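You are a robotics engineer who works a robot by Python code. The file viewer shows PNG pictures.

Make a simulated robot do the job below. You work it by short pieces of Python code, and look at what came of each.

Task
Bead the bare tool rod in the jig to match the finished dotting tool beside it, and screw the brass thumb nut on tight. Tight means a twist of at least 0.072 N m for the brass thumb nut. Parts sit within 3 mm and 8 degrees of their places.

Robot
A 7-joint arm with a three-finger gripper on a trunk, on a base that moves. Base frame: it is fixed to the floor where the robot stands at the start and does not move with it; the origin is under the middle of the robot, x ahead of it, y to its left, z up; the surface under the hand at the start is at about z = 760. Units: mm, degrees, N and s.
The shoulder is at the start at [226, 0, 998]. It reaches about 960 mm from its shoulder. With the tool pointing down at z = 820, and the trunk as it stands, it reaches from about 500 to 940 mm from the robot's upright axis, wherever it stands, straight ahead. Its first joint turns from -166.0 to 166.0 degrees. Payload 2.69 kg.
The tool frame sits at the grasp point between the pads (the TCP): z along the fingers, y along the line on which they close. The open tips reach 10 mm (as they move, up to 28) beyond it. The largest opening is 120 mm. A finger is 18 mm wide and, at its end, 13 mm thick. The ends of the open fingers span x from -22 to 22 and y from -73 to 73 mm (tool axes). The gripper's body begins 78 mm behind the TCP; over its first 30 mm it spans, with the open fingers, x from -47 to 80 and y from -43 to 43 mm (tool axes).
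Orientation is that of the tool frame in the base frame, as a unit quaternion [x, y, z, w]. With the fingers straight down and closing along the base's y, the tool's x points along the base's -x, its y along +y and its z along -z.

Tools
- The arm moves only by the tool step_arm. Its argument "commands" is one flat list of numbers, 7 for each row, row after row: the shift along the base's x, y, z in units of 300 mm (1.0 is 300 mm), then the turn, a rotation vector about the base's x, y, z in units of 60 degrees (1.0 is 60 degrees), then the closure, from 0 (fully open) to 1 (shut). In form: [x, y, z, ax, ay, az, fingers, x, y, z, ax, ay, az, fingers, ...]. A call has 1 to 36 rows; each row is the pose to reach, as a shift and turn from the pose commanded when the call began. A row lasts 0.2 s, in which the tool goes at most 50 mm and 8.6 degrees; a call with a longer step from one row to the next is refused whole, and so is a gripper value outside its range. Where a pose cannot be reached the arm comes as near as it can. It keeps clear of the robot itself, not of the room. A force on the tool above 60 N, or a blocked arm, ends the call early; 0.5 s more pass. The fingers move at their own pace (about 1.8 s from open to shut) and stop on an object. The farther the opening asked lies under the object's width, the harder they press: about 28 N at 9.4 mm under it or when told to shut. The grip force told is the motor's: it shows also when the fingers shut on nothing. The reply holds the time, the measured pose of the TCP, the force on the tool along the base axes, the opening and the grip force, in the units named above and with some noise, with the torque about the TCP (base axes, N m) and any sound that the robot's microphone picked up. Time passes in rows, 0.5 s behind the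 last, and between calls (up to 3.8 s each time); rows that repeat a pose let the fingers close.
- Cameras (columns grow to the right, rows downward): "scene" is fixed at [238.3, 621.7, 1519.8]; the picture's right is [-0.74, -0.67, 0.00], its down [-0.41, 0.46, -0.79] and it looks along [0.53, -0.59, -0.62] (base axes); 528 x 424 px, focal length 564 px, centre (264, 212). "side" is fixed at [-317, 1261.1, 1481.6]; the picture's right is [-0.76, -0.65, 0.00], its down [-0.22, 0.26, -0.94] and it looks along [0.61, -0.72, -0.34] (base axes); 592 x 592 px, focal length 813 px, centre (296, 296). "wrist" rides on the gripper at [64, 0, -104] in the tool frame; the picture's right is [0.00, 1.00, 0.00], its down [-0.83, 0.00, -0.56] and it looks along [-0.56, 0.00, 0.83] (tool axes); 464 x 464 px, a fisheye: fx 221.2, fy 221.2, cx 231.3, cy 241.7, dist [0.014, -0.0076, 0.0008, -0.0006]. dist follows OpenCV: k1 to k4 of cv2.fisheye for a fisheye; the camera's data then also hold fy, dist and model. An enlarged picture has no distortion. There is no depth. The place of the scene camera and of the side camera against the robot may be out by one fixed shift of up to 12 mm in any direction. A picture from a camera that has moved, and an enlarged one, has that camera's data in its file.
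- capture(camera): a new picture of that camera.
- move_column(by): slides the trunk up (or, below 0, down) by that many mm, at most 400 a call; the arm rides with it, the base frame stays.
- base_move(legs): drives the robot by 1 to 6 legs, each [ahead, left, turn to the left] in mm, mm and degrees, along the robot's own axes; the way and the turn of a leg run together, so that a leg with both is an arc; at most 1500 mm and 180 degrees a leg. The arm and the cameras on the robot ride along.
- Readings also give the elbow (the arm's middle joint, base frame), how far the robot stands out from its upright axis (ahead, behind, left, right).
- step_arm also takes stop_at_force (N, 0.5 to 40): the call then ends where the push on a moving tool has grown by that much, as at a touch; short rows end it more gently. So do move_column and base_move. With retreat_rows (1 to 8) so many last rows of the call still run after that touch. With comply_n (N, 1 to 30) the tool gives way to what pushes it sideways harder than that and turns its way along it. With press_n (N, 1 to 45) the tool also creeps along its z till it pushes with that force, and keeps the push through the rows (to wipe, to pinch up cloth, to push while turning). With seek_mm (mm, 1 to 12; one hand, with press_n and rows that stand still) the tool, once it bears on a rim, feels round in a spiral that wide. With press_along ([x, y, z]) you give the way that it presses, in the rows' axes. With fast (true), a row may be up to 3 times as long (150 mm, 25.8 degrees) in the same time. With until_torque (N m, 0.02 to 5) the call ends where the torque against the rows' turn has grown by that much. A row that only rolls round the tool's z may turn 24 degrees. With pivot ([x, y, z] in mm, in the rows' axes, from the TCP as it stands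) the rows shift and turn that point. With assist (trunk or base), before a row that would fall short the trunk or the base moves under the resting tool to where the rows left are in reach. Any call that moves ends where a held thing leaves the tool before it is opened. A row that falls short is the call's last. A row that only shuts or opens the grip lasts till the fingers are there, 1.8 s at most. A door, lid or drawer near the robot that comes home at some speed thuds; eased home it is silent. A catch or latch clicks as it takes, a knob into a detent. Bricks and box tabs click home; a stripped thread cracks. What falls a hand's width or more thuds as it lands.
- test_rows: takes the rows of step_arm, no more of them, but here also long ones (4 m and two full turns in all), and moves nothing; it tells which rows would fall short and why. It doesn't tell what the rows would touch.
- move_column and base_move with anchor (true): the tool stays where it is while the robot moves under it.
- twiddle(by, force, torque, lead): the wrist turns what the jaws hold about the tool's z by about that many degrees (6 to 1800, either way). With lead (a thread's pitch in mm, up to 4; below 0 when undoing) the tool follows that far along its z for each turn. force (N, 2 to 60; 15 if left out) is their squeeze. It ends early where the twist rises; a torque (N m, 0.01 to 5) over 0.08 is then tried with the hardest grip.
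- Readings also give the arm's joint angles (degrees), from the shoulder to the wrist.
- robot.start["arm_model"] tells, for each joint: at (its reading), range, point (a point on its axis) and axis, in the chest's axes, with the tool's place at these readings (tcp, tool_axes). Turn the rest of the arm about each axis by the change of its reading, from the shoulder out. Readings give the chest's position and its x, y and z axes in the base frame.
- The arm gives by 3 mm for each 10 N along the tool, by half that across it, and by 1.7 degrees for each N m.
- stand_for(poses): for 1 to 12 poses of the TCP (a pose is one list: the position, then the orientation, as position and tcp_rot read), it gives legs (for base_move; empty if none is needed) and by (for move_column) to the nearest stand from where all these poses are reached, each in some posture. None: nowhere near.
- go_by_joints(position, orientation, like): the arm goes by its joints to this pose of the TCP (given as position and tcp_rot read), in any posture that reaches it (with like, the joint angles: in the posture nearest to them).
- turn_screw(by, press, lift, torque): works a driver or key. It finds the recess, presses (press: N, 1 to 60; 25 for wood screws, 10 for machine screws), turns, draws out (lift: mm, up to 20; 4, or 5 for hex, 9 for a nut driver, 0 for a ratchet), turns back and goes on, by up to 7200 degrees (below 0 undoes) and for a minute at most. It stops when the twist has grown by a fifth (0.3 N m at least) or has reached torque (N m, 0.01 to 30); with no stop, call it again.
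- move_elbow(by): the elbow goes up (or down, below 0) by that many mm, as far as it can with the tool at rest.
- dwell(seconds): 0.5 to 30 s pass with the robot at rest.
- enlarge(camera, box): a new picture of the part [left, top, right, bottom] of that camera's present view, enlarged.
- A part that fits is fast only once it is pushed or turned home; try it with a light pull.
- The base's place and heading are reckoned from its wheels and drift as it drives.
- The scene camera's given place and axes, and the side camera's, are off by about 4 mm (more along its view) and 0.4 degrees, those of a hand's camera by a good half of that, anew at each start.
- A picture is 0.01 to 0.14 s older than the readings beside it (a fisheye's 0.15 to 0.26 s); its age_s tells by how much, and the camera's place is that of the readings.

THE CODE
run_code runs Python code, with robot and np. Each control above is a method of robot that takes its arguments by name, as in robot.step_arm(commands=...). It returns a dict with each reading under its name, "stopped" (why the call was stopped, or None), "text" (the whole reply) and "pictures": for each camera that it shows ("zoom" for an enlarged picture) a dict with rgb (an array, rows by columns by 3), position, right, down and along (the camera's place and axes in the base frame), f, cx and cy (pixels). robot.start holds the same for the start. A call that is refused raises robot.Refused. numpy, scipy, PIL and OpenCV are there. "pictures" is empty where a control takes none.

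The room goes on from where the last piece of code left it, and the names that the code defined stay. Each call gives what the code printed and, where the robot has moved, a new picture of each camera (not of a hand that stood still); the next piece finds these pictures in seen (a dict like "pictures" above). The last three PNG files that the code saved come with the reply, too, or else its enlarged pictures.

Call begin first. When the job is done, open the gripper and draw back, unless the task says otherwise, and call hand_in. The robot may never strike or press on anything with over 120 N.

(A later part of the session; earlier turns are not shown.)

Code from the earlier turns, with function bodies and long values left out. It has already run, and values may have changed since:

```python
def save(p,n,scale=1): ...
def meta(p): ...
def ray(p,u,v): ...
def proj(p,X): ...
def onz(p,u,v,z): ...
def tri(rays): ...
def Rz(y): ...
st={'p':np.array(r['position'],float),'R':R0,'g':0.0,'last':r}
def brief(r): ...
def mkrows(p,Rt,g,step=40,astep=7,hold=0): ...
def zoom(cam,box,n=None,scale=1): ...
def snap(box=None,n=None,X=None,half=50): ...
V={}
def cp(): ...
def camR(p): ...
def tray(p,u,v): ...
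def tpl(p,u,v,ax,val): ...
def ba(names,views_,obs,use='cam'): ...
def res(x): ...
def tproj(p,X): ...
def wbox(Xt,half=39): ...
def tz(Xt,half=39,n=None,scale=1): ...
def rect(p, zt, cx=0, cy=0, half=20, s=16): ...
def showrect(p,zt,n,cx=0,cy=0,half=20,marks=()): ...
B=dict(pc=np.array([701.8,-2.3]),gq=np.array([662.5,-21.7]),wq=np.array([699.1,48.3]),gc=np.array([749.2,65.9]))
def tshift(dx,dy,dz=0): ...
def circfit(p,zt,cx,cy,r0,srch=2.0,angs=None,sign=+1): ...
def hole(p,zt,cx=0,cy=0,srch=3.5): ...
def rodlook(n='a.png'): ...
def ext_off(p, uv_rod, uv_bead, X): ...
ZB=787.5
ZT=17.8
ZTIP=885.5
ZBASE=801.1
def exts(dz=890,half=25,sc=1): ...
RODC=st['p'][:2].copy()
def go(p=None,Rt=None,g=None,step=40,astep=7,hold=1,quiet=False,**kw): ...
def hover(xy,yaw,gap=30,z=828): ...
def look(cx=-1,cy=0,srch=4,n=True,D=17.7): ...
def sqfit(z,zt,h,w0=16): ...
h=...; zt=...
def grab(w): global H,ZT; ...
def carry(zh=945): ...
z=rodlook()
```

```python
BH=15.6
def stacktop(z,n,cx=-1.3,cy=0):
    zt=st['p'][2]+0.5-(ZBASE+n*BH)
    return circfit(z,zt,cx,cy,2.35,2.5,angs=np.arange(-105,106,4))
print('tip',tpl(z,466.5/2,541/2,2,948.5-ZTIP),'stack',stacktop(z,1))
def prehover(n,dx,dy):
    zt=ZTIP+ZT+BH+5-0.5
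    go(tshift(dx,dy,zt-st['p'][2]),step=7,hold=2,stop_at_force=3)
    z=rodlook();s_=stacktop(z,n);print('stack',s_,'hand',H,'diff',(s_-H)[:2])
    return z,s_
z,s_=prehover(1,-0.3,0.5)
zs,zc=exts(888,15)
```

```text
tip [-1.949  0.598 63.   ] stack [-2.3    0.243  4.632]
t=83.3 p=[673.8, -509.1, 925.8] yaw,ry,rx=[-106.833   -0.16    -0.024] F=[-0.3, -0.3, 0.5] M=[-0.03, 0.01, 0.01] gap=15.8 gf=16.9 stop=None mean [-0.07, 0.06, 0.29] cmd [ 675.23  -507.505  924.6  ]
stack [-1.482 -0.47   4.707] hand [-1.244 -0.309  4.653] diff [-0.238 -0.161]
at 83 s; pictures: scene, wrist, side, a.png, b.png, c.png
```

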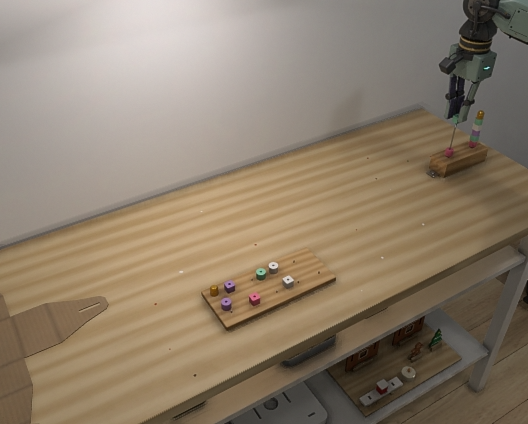

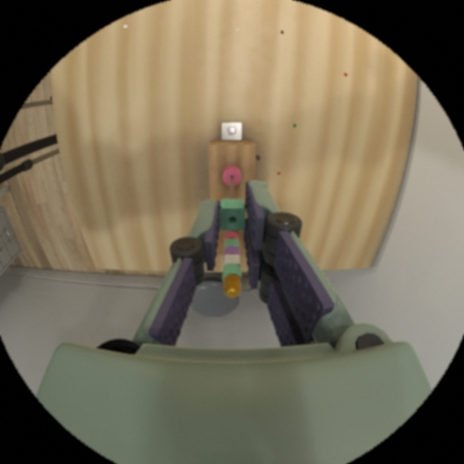

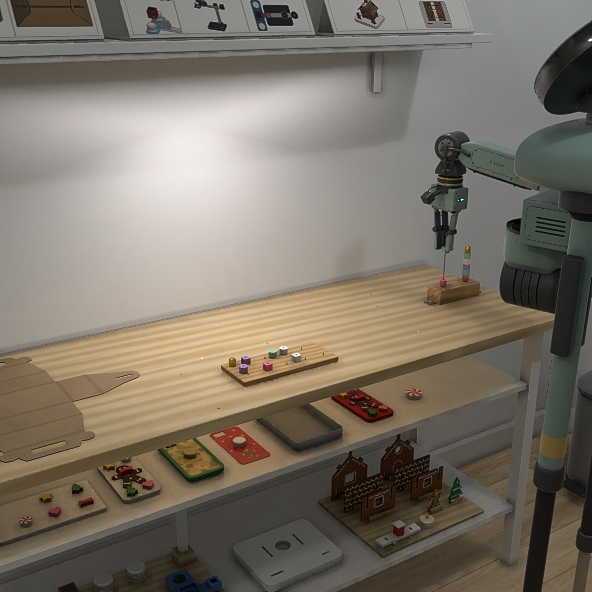

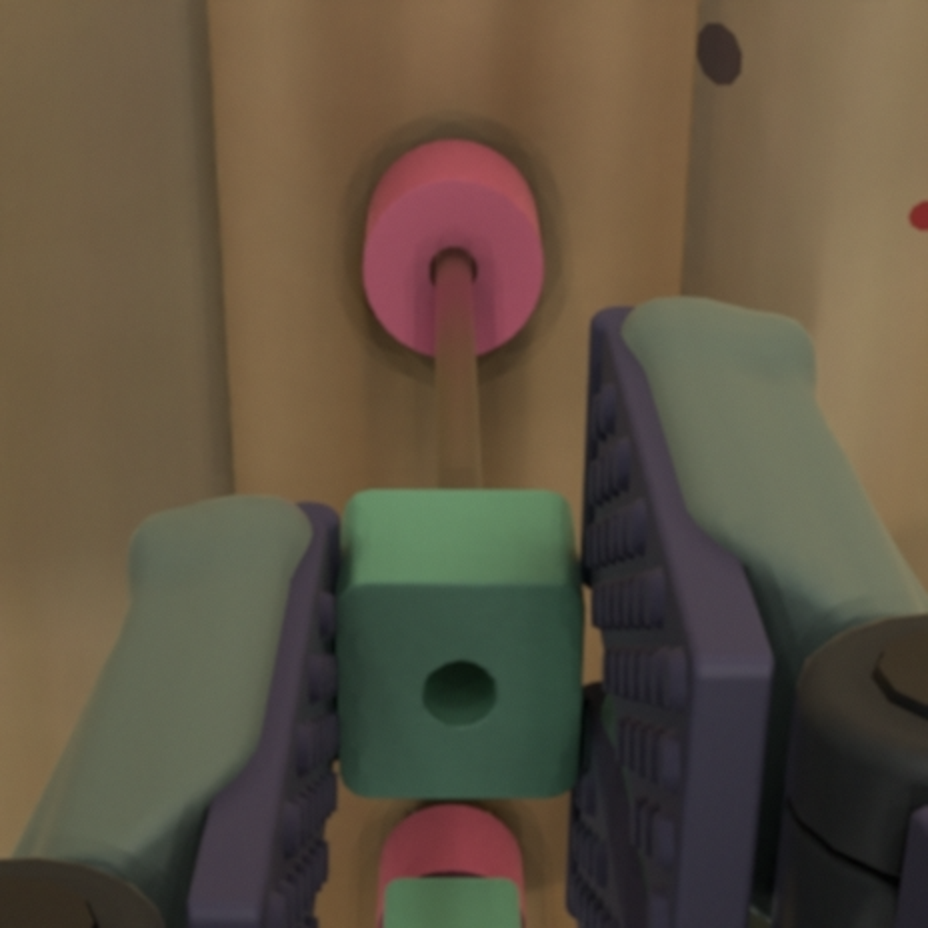

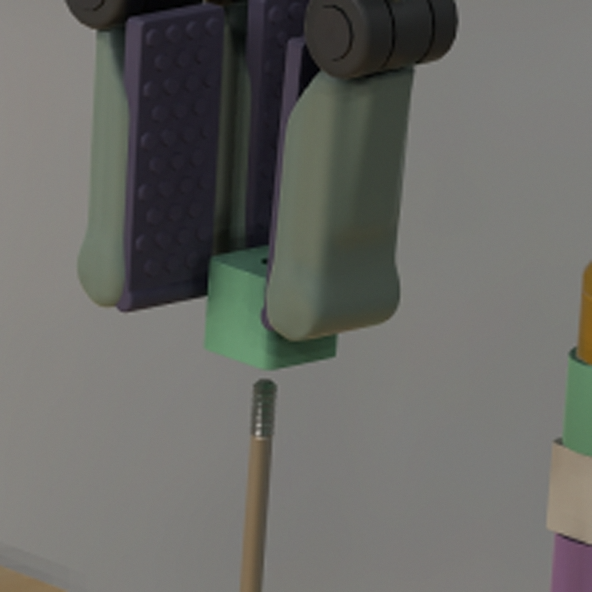

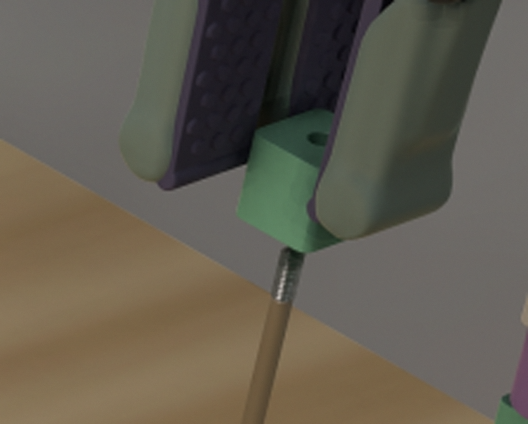

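```python
def thread(dx=0,dy=0):
    r=go(tshift(dx,dy,-19),step=1.5,hold=3,stop_at_force=4)
    z=tz([0,0,ZT+8],half=45,n='a.png');print(hole(z,ZT,-1.3,0))
    return r
def slide(n):
    zend=ZBASE+(n+1)*BH+ZT-0.5
    if st['p'][2]>zend+6:
        r=go([*st['p'][:2],zend+5],step=5,hold=3,stop_at_force=5)
        if r['stopped']: return r
    r=go([*st['p'][:2],zend-3],step=0.7,hold=3,stop_at_force=2.5);print('expected',zend)
    return r
r=thread(0.3,0.1)
if not r['stopped']: r=slide(1)
z=tz([0,0,ZT+8],half=45,n='a.png');print(hole(z,ZT,-1.3,0))
zs,zc=exts(825,20)
```

```text
t=86.8 p=[674.7, -509.1, 907.3] yaw,ry,rx=[-106.833   -0.16    -0.024] F=[-0.6, 0.0, -0.7] M=[-0.01, 0.01, -0.01] gap=15.8 gf=17.1 stop=None mean [-0.03, 0.44, 0.07] cmd [ 675.413 -507.247  905.6  ]
[-1.212 -0.313  4.639]
t=89.5 p=[674.9, -508.0, 856.9] yaw,ry,rx=[-106.833   -0.16    -0.024] F=[0.8, -0.3, -0.6] M=[-0.02, -0.01, 0.0] gap=15.8 gf=17.1 stop=None mean [-0.08, -0.37, 0.0] cmd [ 675.413 -507.247  855.8  ]
t=92.0 p=[675.2, -508.0, 851.9] yaw,ry,rx=[-106.833   -0.16    -0.024] F=[-0.1, 0.6, 1.2] M=[0.01, 0.01, 0.0] gap=15.8 gf=17.4 stop=stopped in row 10: the force on the tool changed by as much as was asked; the commanded pose now lies on the row's line, as far along as the tool got mean None cmd [ 675.413 -507.247  850.6  ]
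expected 850.8000000000001
[-1.2   -0.302  4.771]
at 92 s; pictures: scene, wrist, side, a.png, b.png, c.png
```

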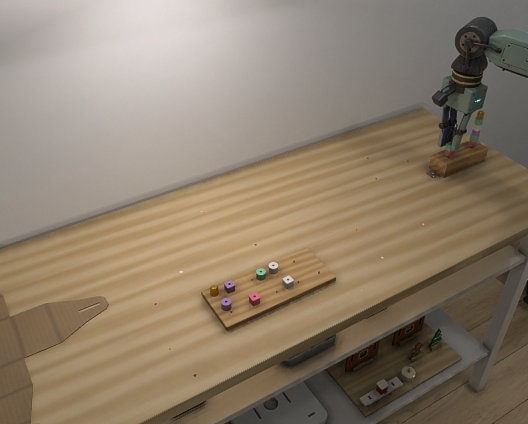

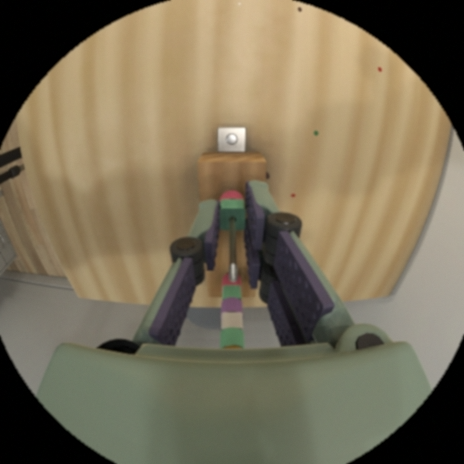

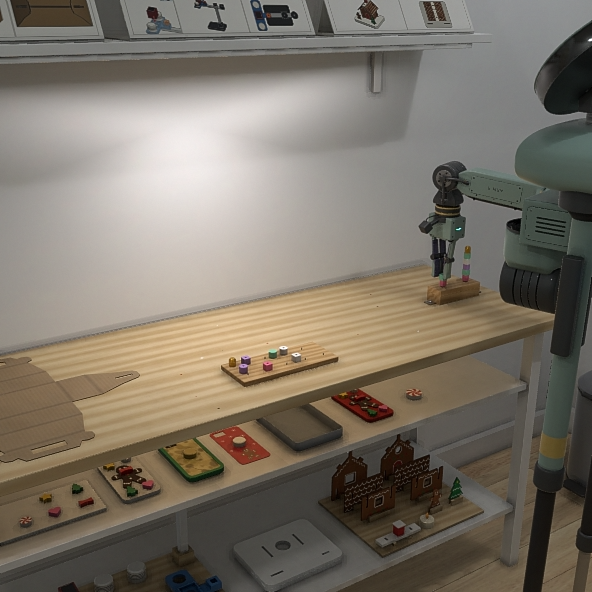

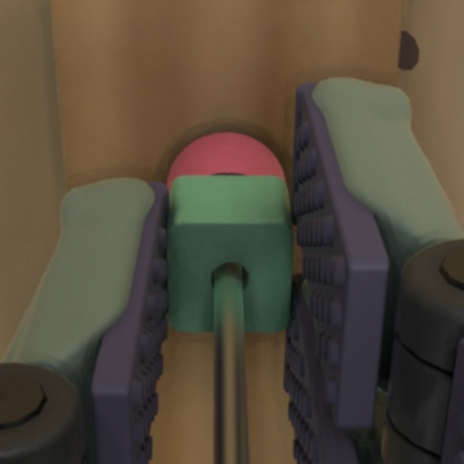

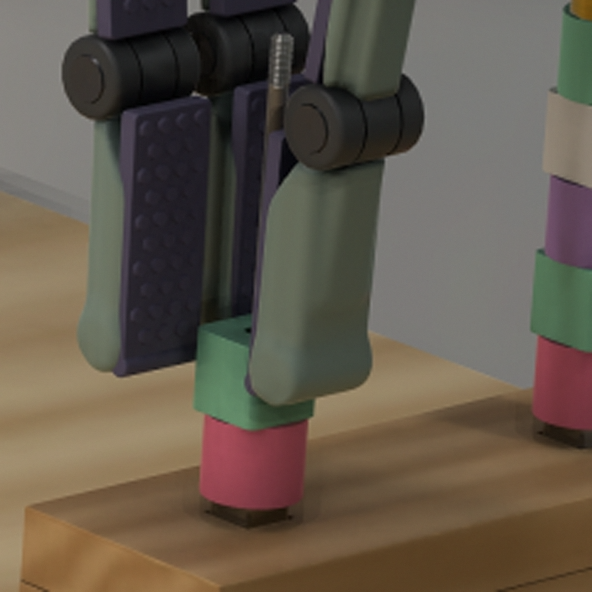

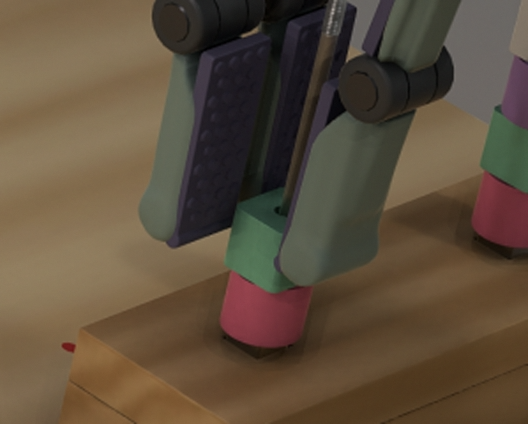

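```python
def release():
    go(g=1-32/120,hold=2,quiet=True)
    r=go([*st['p'][:2],965],step=15,hold=1,stop_at_force=6);assert not r['stopped']
RODC=st['p'][:2]+Rz(-107).apply([H[0]+1.4,H[1],0])[:2];print(RODC)
release()
zs=zoom('side',[420,235,490,305],'c.png')
B['uc']=onz(V['b1b'],239.5,249,787.5)[:2];print(B['uc'],'purple cube',onz(V['b1b'],137,339.5,787.5),'nut',onz(V['b1b'],205,356,790),'pinkcube',onz(V['b1b'],122,202.5,787.5),'pin',onz(V['b1b'],233,199,776))
r=hover(B['uc']+[-1.5,0],-17,gap=32)
z,zt,h=look(srch=6)
```

```text
[ 675.163 -507.008]
t=98.3 p=[675.7, -508.9, 965.9] yaw,ry,rx=[-106.833   -0.16    -0.024] F=[0.2, -0.4, -0.4] M=[0.03, 0.01, -0.02] gap=31.5 gf=0.0 stop=None mean None cmd [ 675.413 -507.247  965.   ]
[747.153 164.868] purple cube [773.259 130.161 787.5  ] nut [787.421 156.182 790.   ] pinkcube [717.991 121.936 787.5  ] pin [731.93  167.685 776.   ]
t=103.9 p=[746.0, 165.3, 829.5] yaw,ry,rx=[-16.795   0.     -0.   ] F=[0.4, -0.7, 1.2] M=[0.05, -0.03, -0.01] gap=31.5 gf=0.0 stop=None mean [-0.01, 0.16, -0.38] cmd [745.653 164.868 828.   ]
zt 41.0 hole [ 1.928 -0.199  4.513]
at 104 s; pictures: scene, wrist, side, c.png, a.png, b.png
```

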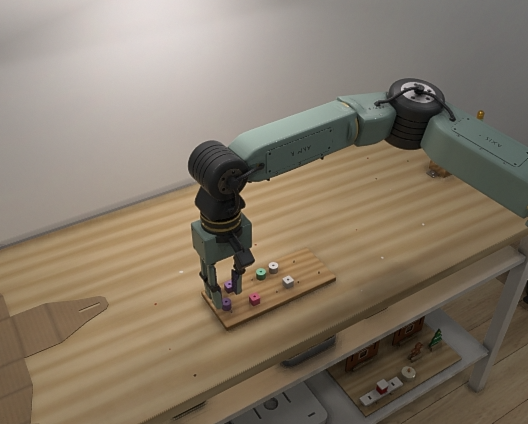

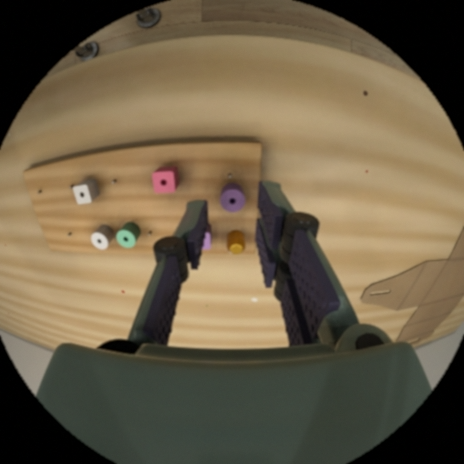

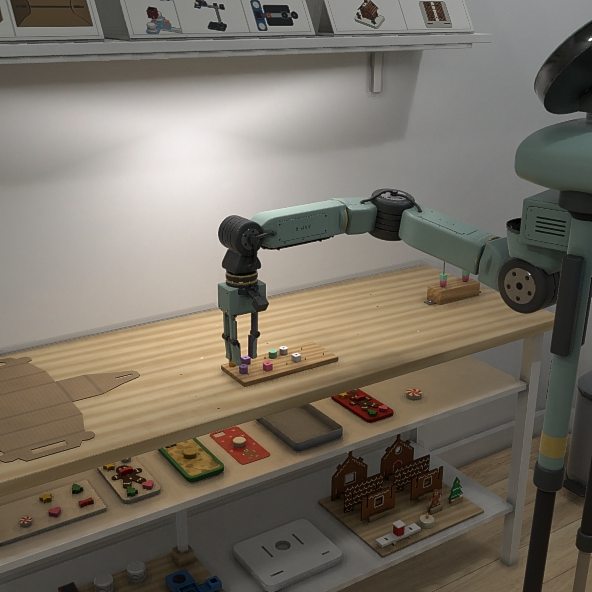

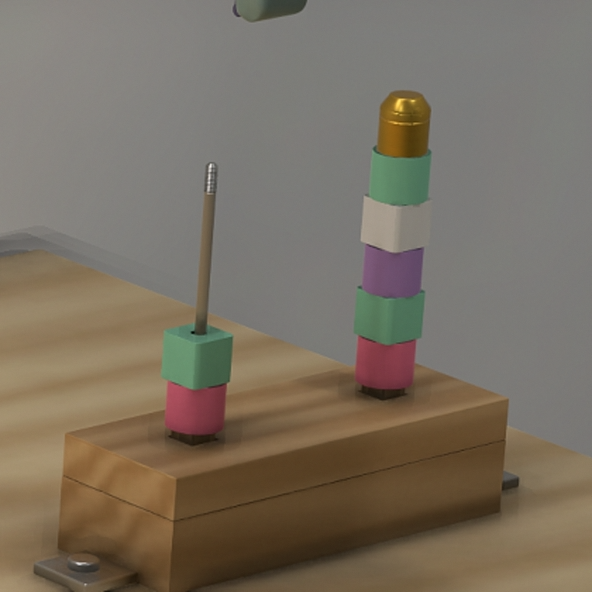

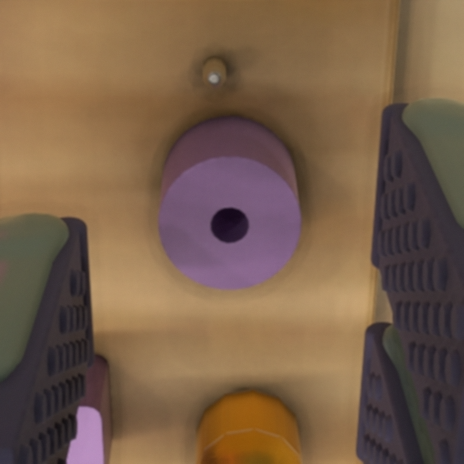

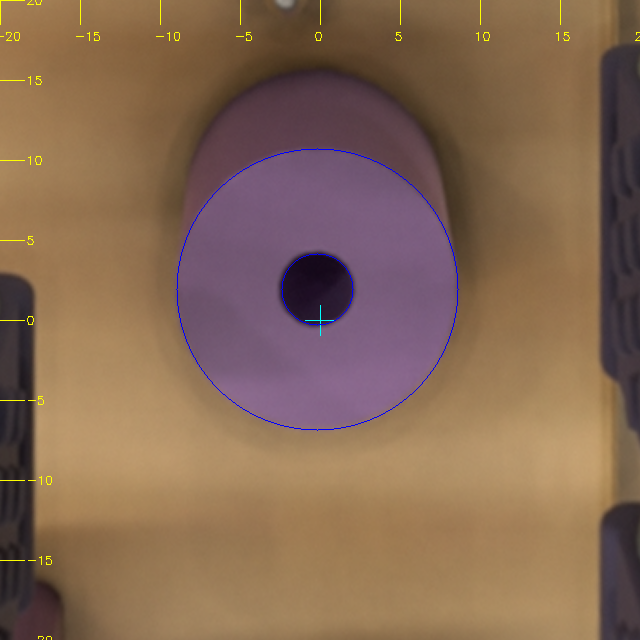

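```python
def centre(h,ty=-0.2,tx=-1.2):
    z=None
    for i in range(5):
        ex,ey=h[0]-tx,h[1]-ty
        if abs(ey)<0.6 and abs(ex)<0.8: break
        r=go(tshift(ex*0.6,ey*0.55,0),hold=2,quiet=True)
        z,zt,h=look(h[0]-ex*0.6,h[1]-ey*0.6)
    return h
r=go(tshift(3.0,0,-22.5),step=5,hold=2,stop_at_force=4);assert not r['stopped']
z,zt,h=look();h=centre(h)
```

```text
t=105.5 p=[741.4, 164.1, 805.0] yaw,ry,rx=[-16.795  -0.113  -0.017] F=[-1.4, 0.3, 0.3] M=[-0.01, -0.04, -0.02] gap=31.5 gf=0.0 stop=None mean [0.22, -0.14, -0.09] cmd [742.784 165.745 805.5  ]
zt 18.5 hole [-2.832  0.003  4.577]
zt 18.5 hole [-2.197  0.557  4.588]
zt 18.5 hole [-1.573 -0.316  4.583]
at 107 s; pictures: scene, wrist, side, a.png, b.png
```

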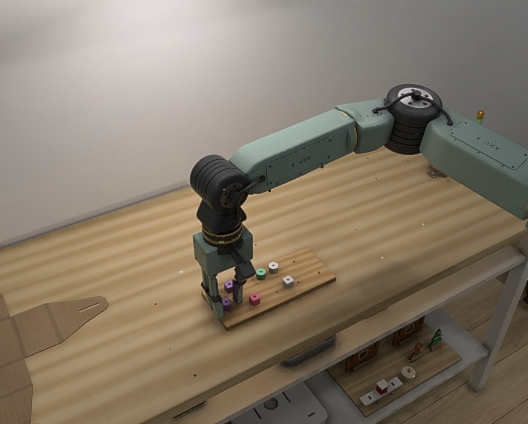

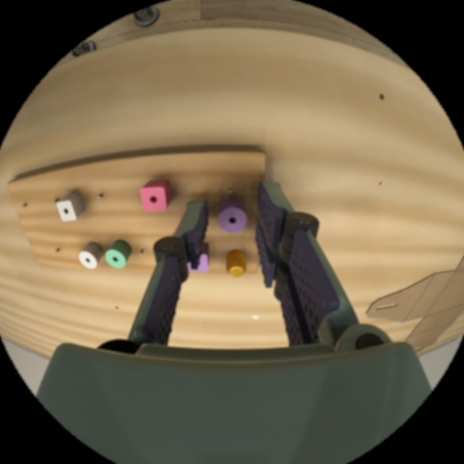

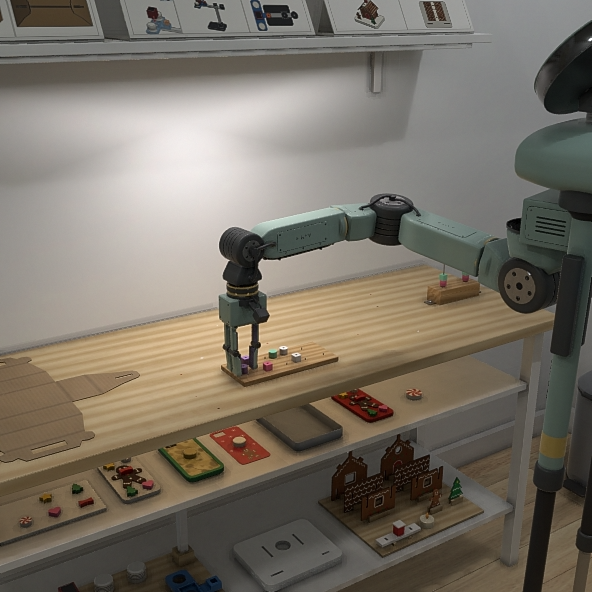

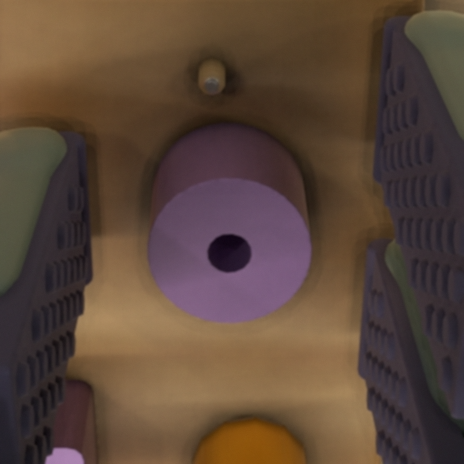

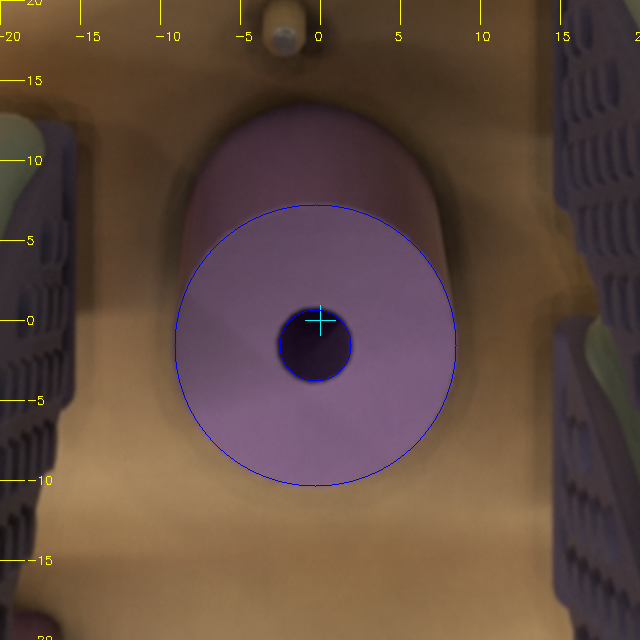

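```python
z=grab(17.7)
r=carry(948)
z=rodlook('a.png');H=hole(z,ZT,-1,0);s_=stacktop(z,2);print(H,s_)
d=(s_-H)[:2]+[0.3,0.2]
assert np.abs(d).max()<3
z,s_=prehover(2,*(d*0.5))
zs,zc=exts(888,15)
```

```text
t=109.1 p=[743.1, 164.2, 807.3] yaw,ry,rx=[-16.795  -0.113  -0.017] F=[0.2, -0.3, -0.5] M=[-0.01, 0.01, 0.0] gap=17.5 gf=16.9 stop=None mean [0.19, -0.02, -0.03] cmd [744.446 165.789 805.5  ]
t=110.3 p=[742.2, 164.9, 819.1] yaw,ry,rx=[-16.795   0.     -0.   ] F=[-1.0, -0.6, -0.8] M=[0.01, 0.03, 0.02] gap=17.5 gf=16.4 stop=None mean None cmd [744.446 165.789 817.5  ]
t=111.5 p=[743.7, 163.9, 878.8] yaw,ry,rx=[-16.795   0.     -0.   ] F=[0.0, 0.9, 0.1] M=[0.02, 0.01, 0.01] gap=17.5 gf=16.9 stop=None mean [0.1, -0.49, 0.36] cmd [744.446 165.789 877.5  ]
in hand 18.5 [-0.871  0.108  4.649]
t=117.1 p=[675.7, -509.3, 950.3] yaw,ry,rx=[-106.925    0.024   -0.16 ] F=[0.0, 0.4, 0.3] M=[0.02, 0.02, -0.03] gap=17.5 gf=17.1 stop=None mean [0.04, -0.56, -0.39] cmd [ 674.904 -507.482  948.   ]
[-0.846  0.1    4.63 ] [-0.054 -0.992  4.605]
t=118.6 p=[672.7, -509.0, 925.2] yaw,ry,rx=[-106.925    0.024   -0.16 ] F=[0.4, -0.1, 0.3] M=[0.0, 0.05, 0.0] gap=17.5 gf=16.7 stop=None mean [-0.22, -0.13, -0.25] cmd [ 674.638 -506.83   924.1  ]
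stack [-0.345  1.377  4.641] hand [-0.846  0.1    4.63 ] diff [0.5   1.277]
at 119 s; pictures: scene, wrist, side, a.png, b.png, c.png
```

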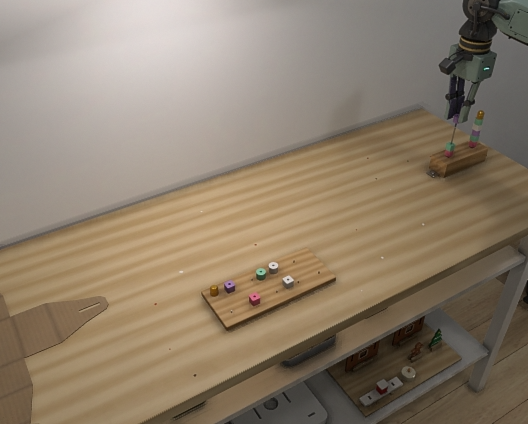

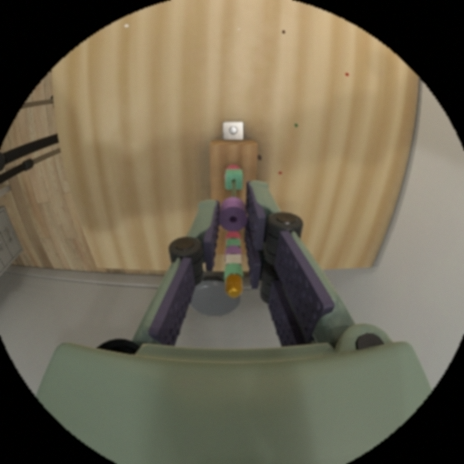

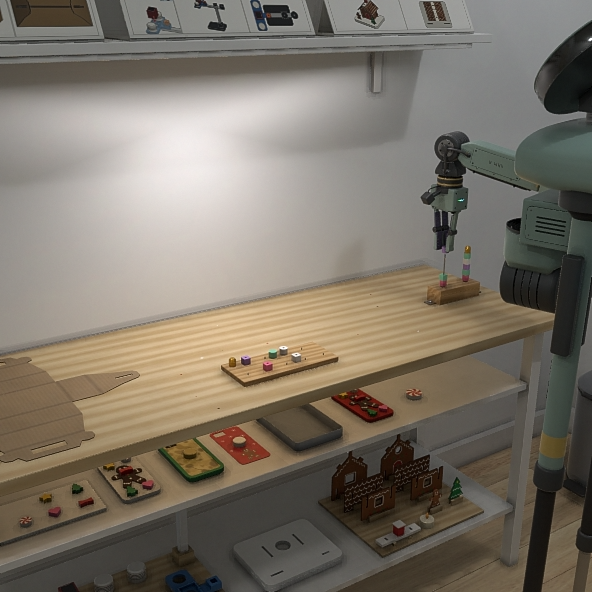

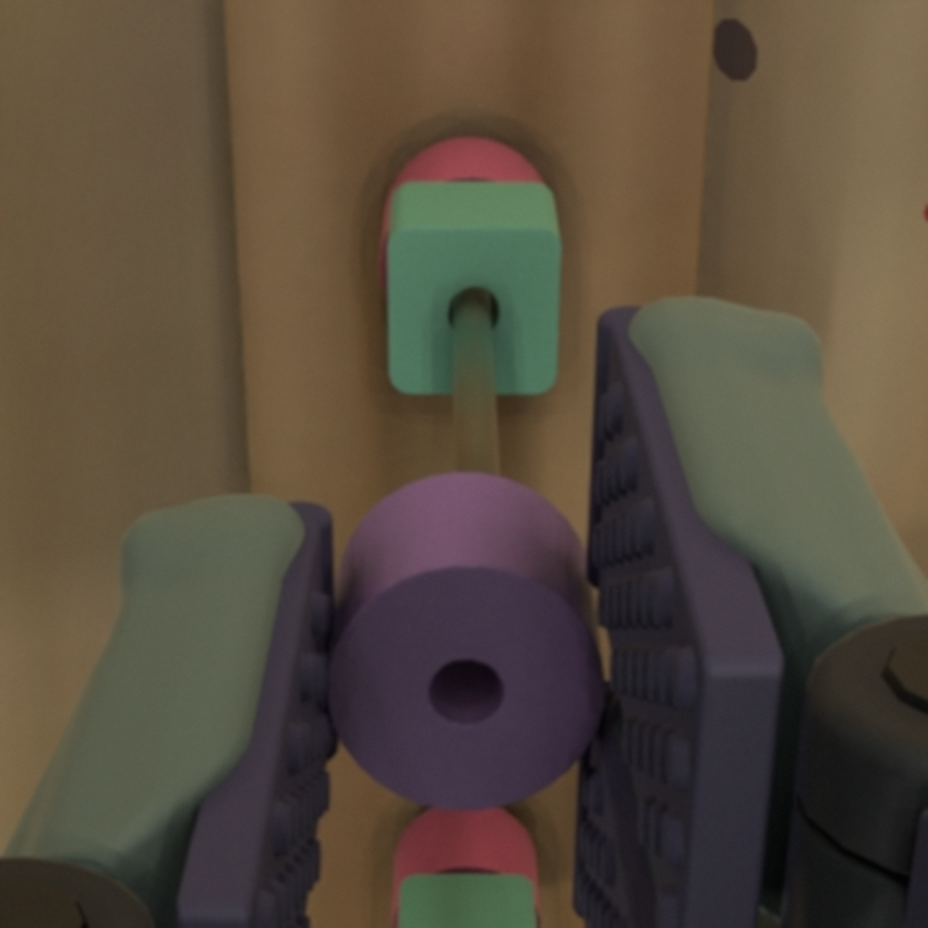

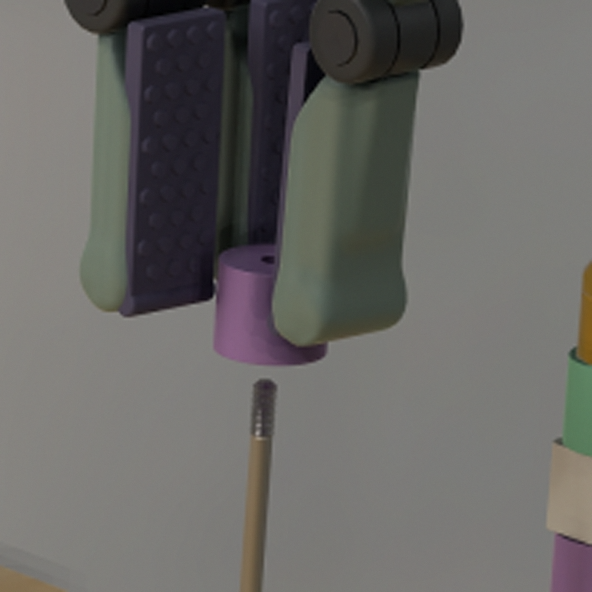

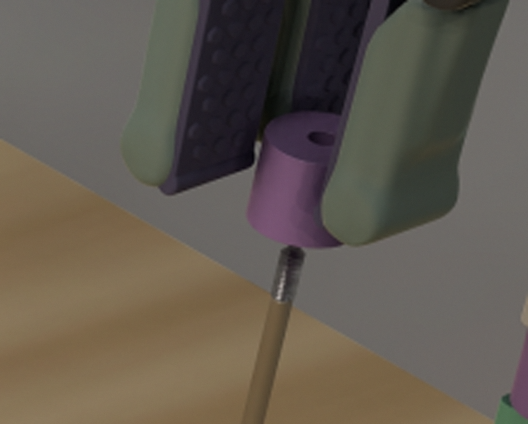

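```python
def trim(n,s_,bias=(0,0)):
    for i in range(6):
        d=(s_-H)[:2]+bias
        if abs(d[1])<0.5 and abs(d[0])<0.6: return True
        go(tshift(d[0]*0.5,d[1]*0.45,0),hold=2,quiet=True)
        z=rodlook();s_=stacktop(z,n);print('diff',(s_-H)[:2])
    return False
ok=trim(2,s_)
if ok:
    r=thread()
    if not r['stopped']: r=slide(2)
z=tz([0,0,ZT+8],half=45,n='a.png');print(hole(z,ZT,-1.3,0))
zs,zc=exts(840,20)
```

```text
diff [-0.61   0.273]
diff [ 0.065 -0.621]
diff [-0.006 -0.541]
diff [-0.532  0.339]
t=124.8 p=[674.8, -508.8, 907.1] yaw,ry,rx=[-106.925    0.024   -0.16 ] F=[-0.5, 0.5, -0.1] M=[-0.02, 0.0, -0.02] gap=17.5 gf=16.8 stop=None mean [-0.1, 0.28, 0.15] cmd [ 674.797 -506.905  905.1  ]
[-0.871  0.129  4.63 ]
t=127.0 p=[672.3, -508.3, 873.1] yaw,ry,rx=[-106.925    0.024   -0.16 ] F=[0.2, -0.3, 0.5] M=[-0.03, 0.03, -0.03] gap=17.5 gf=17.0 stop=None mean [0.34, 0.02, -0.29] cmd [ 674.797 -506.905  870.9  ]
t=130.1 p=[673.1, -507.9, 865.3] yaw,ry,rx=[-106.925    0.024   -0.16 ] F=[-1.0, -0.2, 0.0] M=[-0.06, 0.02, 0.0] gap=17.5 gf=16.7 stop=stopped in row 13: the force on the tool changed by as much as was asked; the commanded pose now lies on the row's line, as far along as the tool got mean None cmd [ 674.797 -506.905  864.   ]
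expected 865.9
[-0.897  0.176  4.764]
at 130 s; pictures: scene, wrist, side, a.png, b.png, c.png
```

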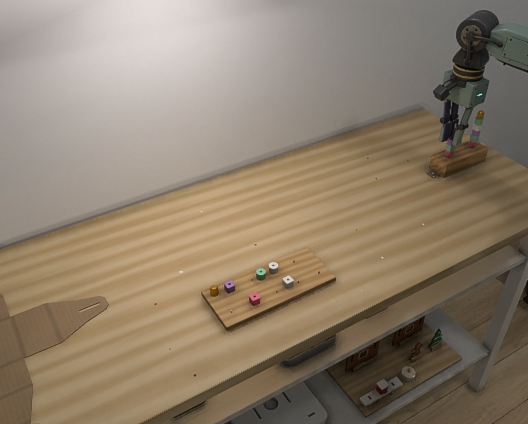

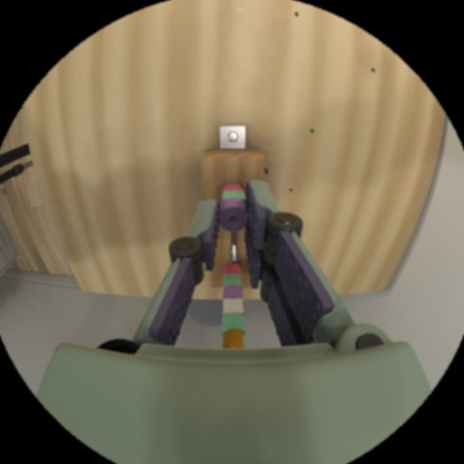

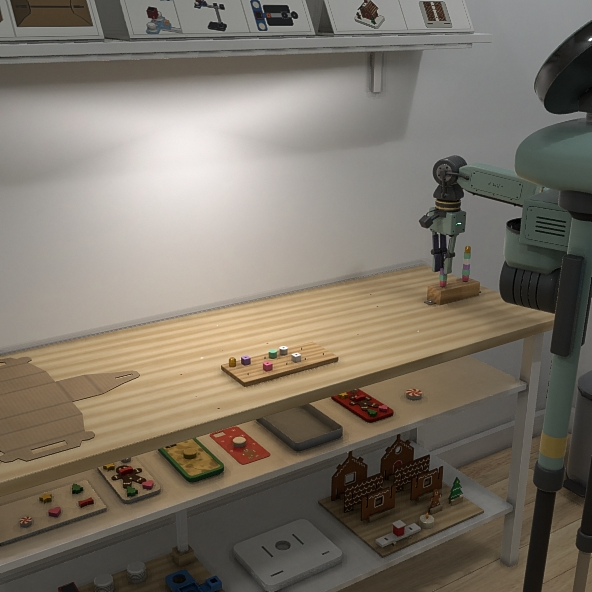

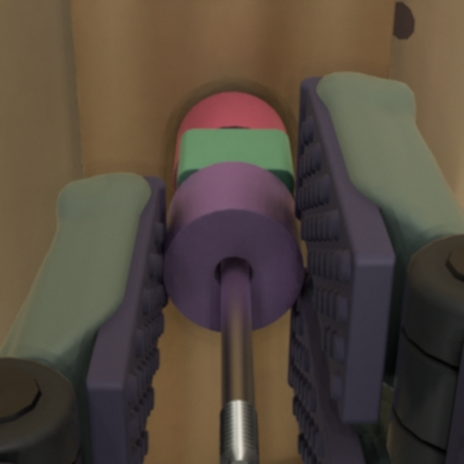

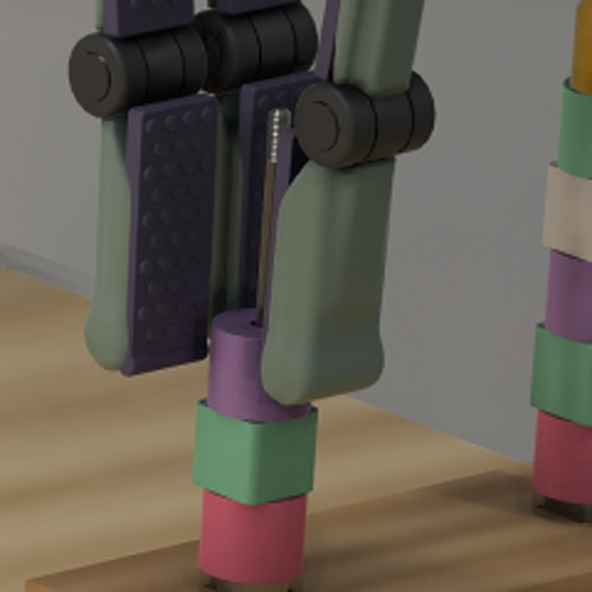

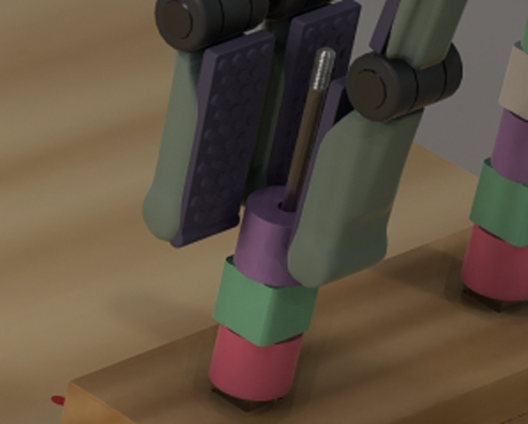

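```python
release()
zs=zoom('side',[420,235,490,305],'c.png')
r=hover(B['wq']+[-1.5,0.5],-16,gap=30)
z,zt,h=look(srch=5);print(sqfit(z,zt,h))
```

```text
t=135.9 p=[673.9, -508.2, 967.4] yaw,ry,rx=[-106.925    0.024   -0.16 ] F=[0.1, -0.1, 0.3] M=[0.0, -0.01, -0.03] gap=31.2 gf=0.1 stop=None mean None cmd [ 674.797 -506.905  965.   ]
t=141.2 p=[693.8, 48.4, 829.6] yaw,ry,rx=[-15.871  -0.082  -0.243] F=[-0.4, -0.4, 0.5] M=[-0.03, -0.06, 0.03] gap=29.8 gf=0.0 stop=None mean [0.21, 0.15, -0.3] cmd [697.6  48.8 828. ]
zt 41.0 hole [-1.828  2.948  4.616]
(np.float64(-1.25), np.float64(15.699999999999996))
at 141 s; pictures: scene, wrist, side, c.png, a.png, b.png
```

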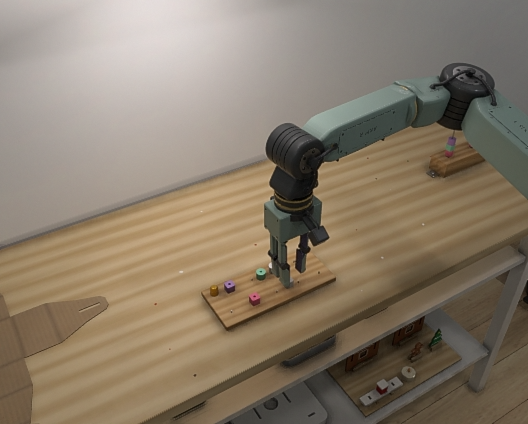

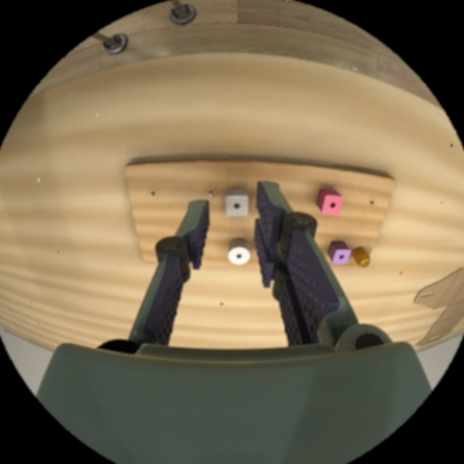

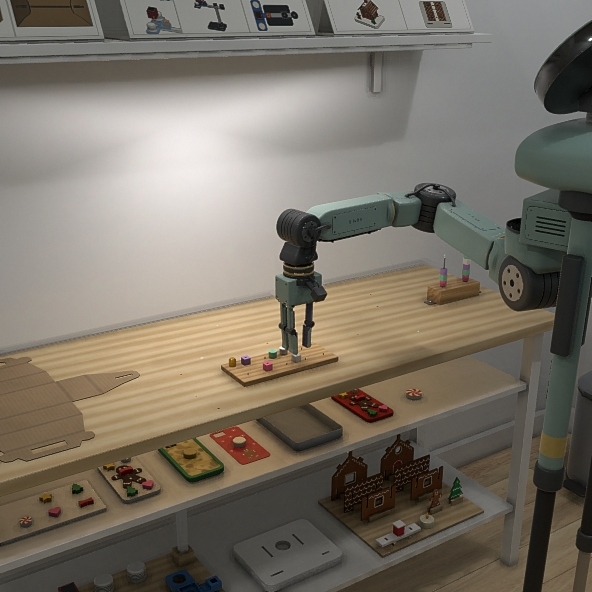

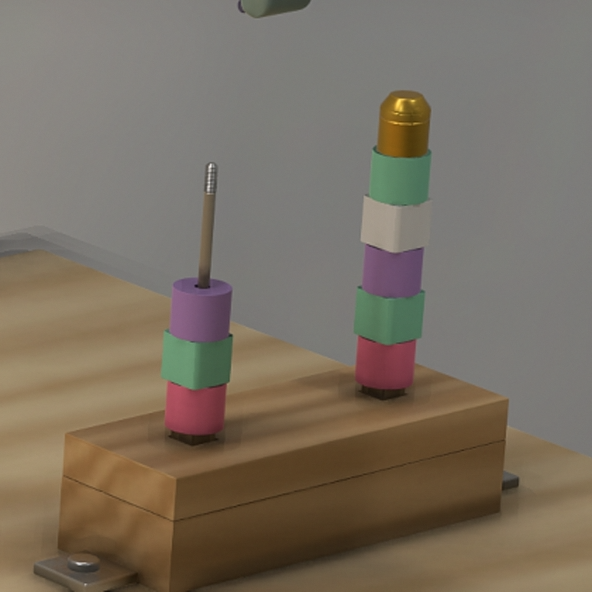

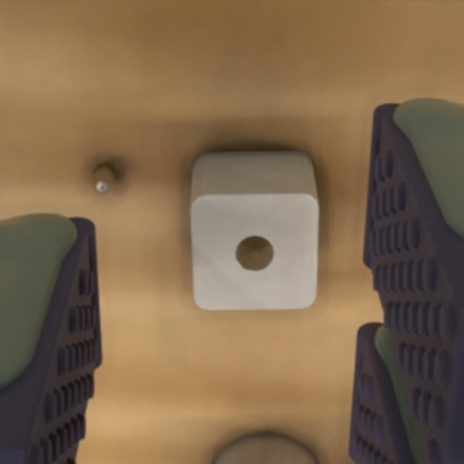

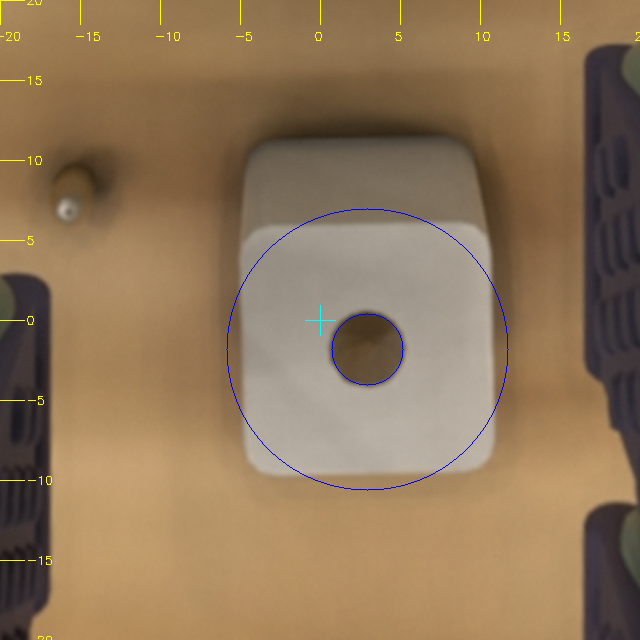

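```python
st['p'][2]+=0.5
r=go(tshift(-0.4,2.2,805.8-st['p'][2]),-14.9,step=5,hold=2,stop_at_force=4);assert not r['stopped']
z,zt,h=look();h=centre(h,ty=-0.3);print(h)
assert abs(h[1]+0.3)<0.8 and abs(h[0]+1.2)<1.2
z=grab(15.7);print(sqfit(z,ZT,H))
r=carry(948)
z=rodlook('a.png');H=hole(z,ZT,-1,0);s_=stacktop(z,3);print(H,s_)
d=(s_-H)[:2]
assert np.abs(d).max()<3
z,s_=prehover(3,*(d*0.4))
ok=trim(3,s_);print(ok)
zs,zc=exts(888,15)
```

```text
t=142.8 p=[696.5, 50.4, 806.5] yaw,ry,rx=[-14.819  -0.168  -0.484] F=[0.5, -0.1, -0.4] M=[0.01, 0.02, 0.01] gap=29.8 gf=0.0 stop=None mean [0.03, 0.16, -0.35] cmd [698.591  50.805 805.8  ]
zt 18.799999999999955 hole [-1.132  0.474  4.685]
zt 18.799999999999955 hole [-0.982  0.484  4.676]
zt 18.799999999999955 hole [-0.024 -0.421  4.641]
zt 18.799999999999955 hole [-1.785 -0.093  4.672]
[-1.785 -0.093  4.672]
t=147.1 p=[695.9, 51.7, 807.1] yaw,ry,rx=[-14.819  -0.183  -0.37 ] F=[0.0, 0.7, 0.2] M=[0.02, 0.02, 0.0] gap=16.0 gf=16.9 stop=None mean [-0.11, 0.08, 0.05] cmd [697.947  51.794 805.8  ]
t=148.4 p=[698.2, 52.1, 820.3] yaw,ry,rx=[-14.819  -0.183  -0.37 ] F=[0.2, 0.6, 0.2] M=[0.03, 0.0, 0.04] gap=16.0 gf=16.6 stop=None mean None cmd [697.947  51.794 817.8  ]
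t=149.4 p=[697.8, 50.8, 879.4] yaw,ry,rx=[-14.819  -0.168  -0.484] F=[0.2, 0.1, 0.1] M=[-0.01, 0.01, -0.02] gap=16.0 gf=16.9 stop=None mean [0.21, -0.28, 0.15] cmd [697.947  51.794 877.8  ]
in hand 18.799999999999955 [-1.832 -0.353  4.67 ]
(np.float64(0.0), np.float64(15.699999999999996))
t=154.6 p=[674.9, -507.2, 949.4] yaw,ry,rx=[-106.833   -0.137   -0.184] F=[-0.2, 0.4, 0.4] M=[-0.02, -0.01, 0.01] gap=16.0 gf=17.1 stop=None mean [0.01, -0.32, 0.47] cmd [ 675.626 -506.698  948.   ]
[-1.801 -0.375  4.659] [-1.166 -0.825  4.547]
t=156.1 p=[675.1, -508.8, 926.7] yaw,ry,rx=[-106.833   -0.137   -0.184] F=[0.5, 0.3, 0.3] M=[-0.01, -0.02, 0.01] gap=16.0 gf=17.0 stop=None mean [0.2, -0.11, -0.23] cmd [ 675.529 -506.402  924.4  ]
stack [-1.319 -1.018  4.607] hand [-1.801 -0.375  4.659] diff [ 0.482 -0.643]
diff [0.256 0.2  ]
True
at 157 s; pictures: scene, wrist, side, a.png, b.png, c.png
```

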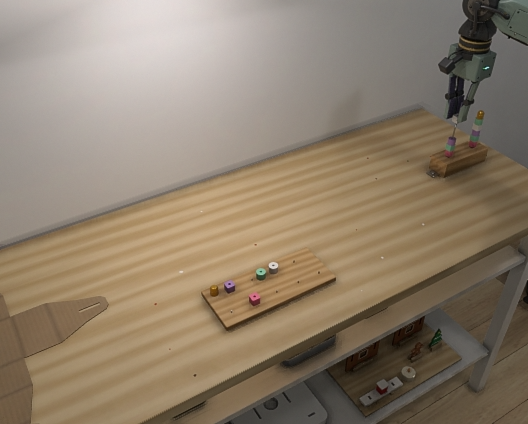

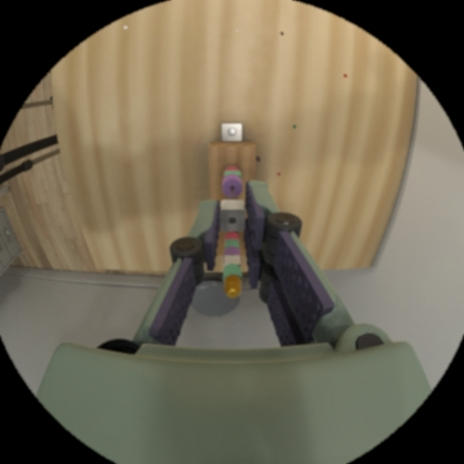

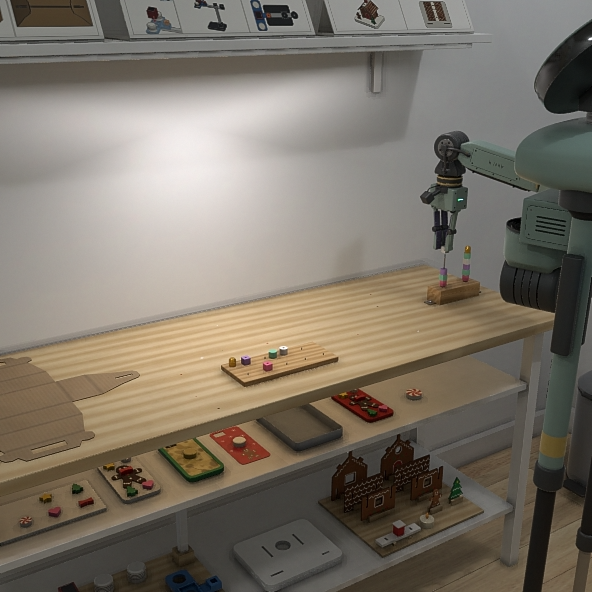

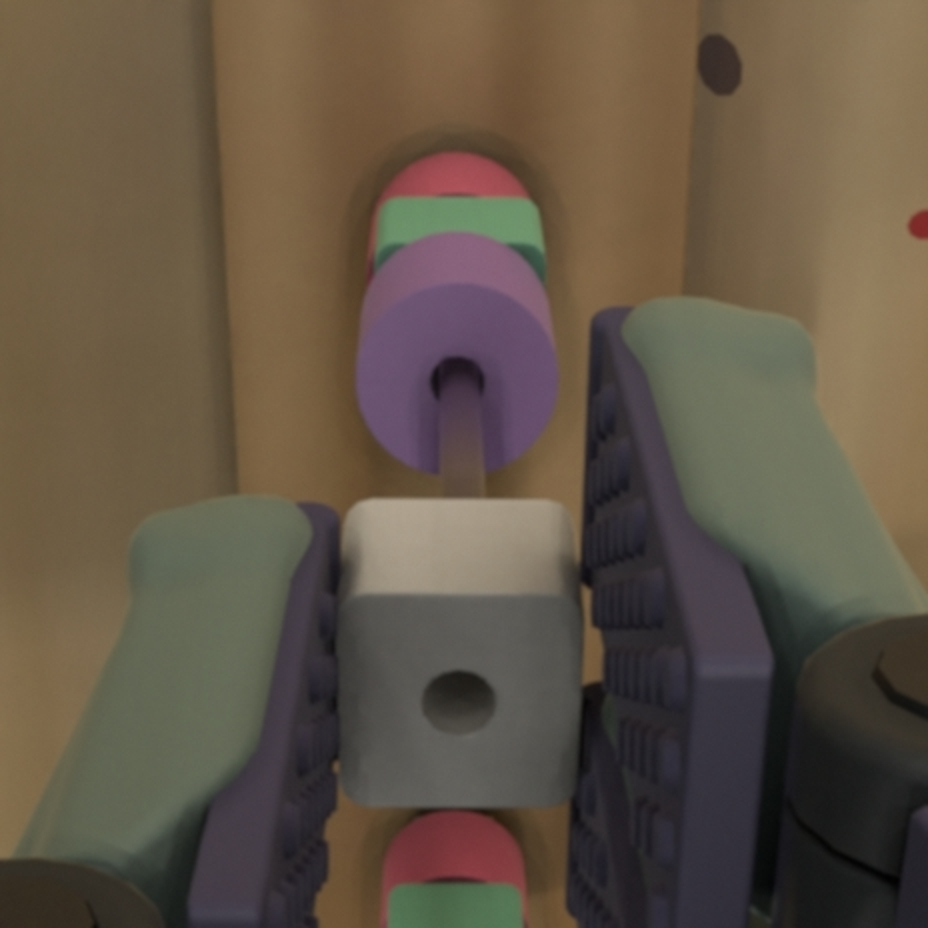

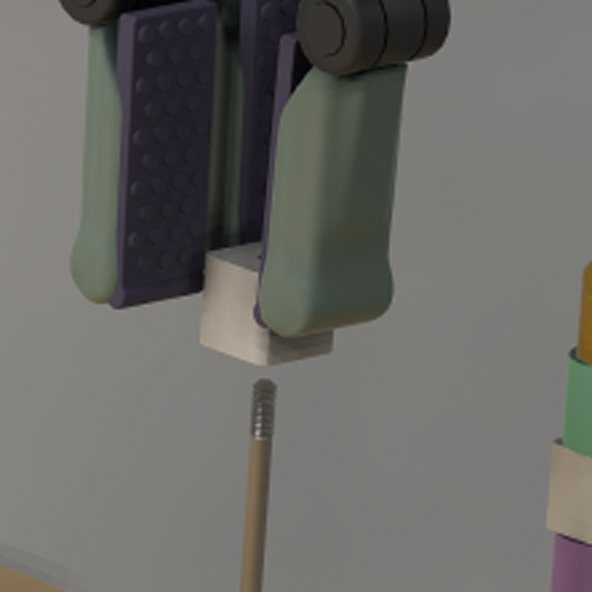

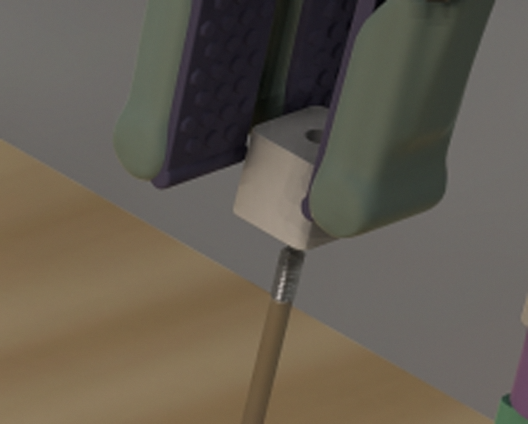

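```python
r=thread()
if not r['stopped']: r=slide(3)
z=tz([0,0,ZT+8],half=45,n='a.png');print(hole(z,ZT,-1.3,0))
zs,zc=exts(850,20)
```

```text
t=160.2 p=[674.4, -506.3, 908.1] yaw,ry,rx=[-106.833   -0.137   -0.184] F=[-0.5, 0.3, 0.1] M=[0.0, 0.02, -0.01] gap=16.0 gf=17.2 stop=None mean [-0.08, 0.21, -0.33] cmd [ 675.322 -506.087  905.4  ]
[-1.845 -0.33   4.644]
t=161.8 p=[673.8, -507.5, 888.3] yaw,ry,rx=[-106.833   -0.137   -0.184] F=[0.2, -0.3, -0.5] M=[-0.02, -0.02, 0.01] gap=16.0 gf=16.8 stop=None mean [-0.15, 0.01, 0.06] cmd [ 675.322 -506.087  886.8  ]
t=164.9 p=[674.0, -507.6, 881.9] yaw,ry,rx=[-106.833   -0.137   -0.184] F=[-0.3, -1.2, 1.1] M=[-0.02, 0.0, -0.01] gap=16.0 gf=16.7 stop=stopped in row 13: the force on the tool changed by as much as was asked; the commanded pose now lies on the row's line, as far along as the tool got mean None cmd [ 675.322 -506.087  880.6  ]
expected 881.8
[-1.827 -0.288  4.787]
at 165 s; pictures: scene, wrist, side, a.png, b.png, c.png
```

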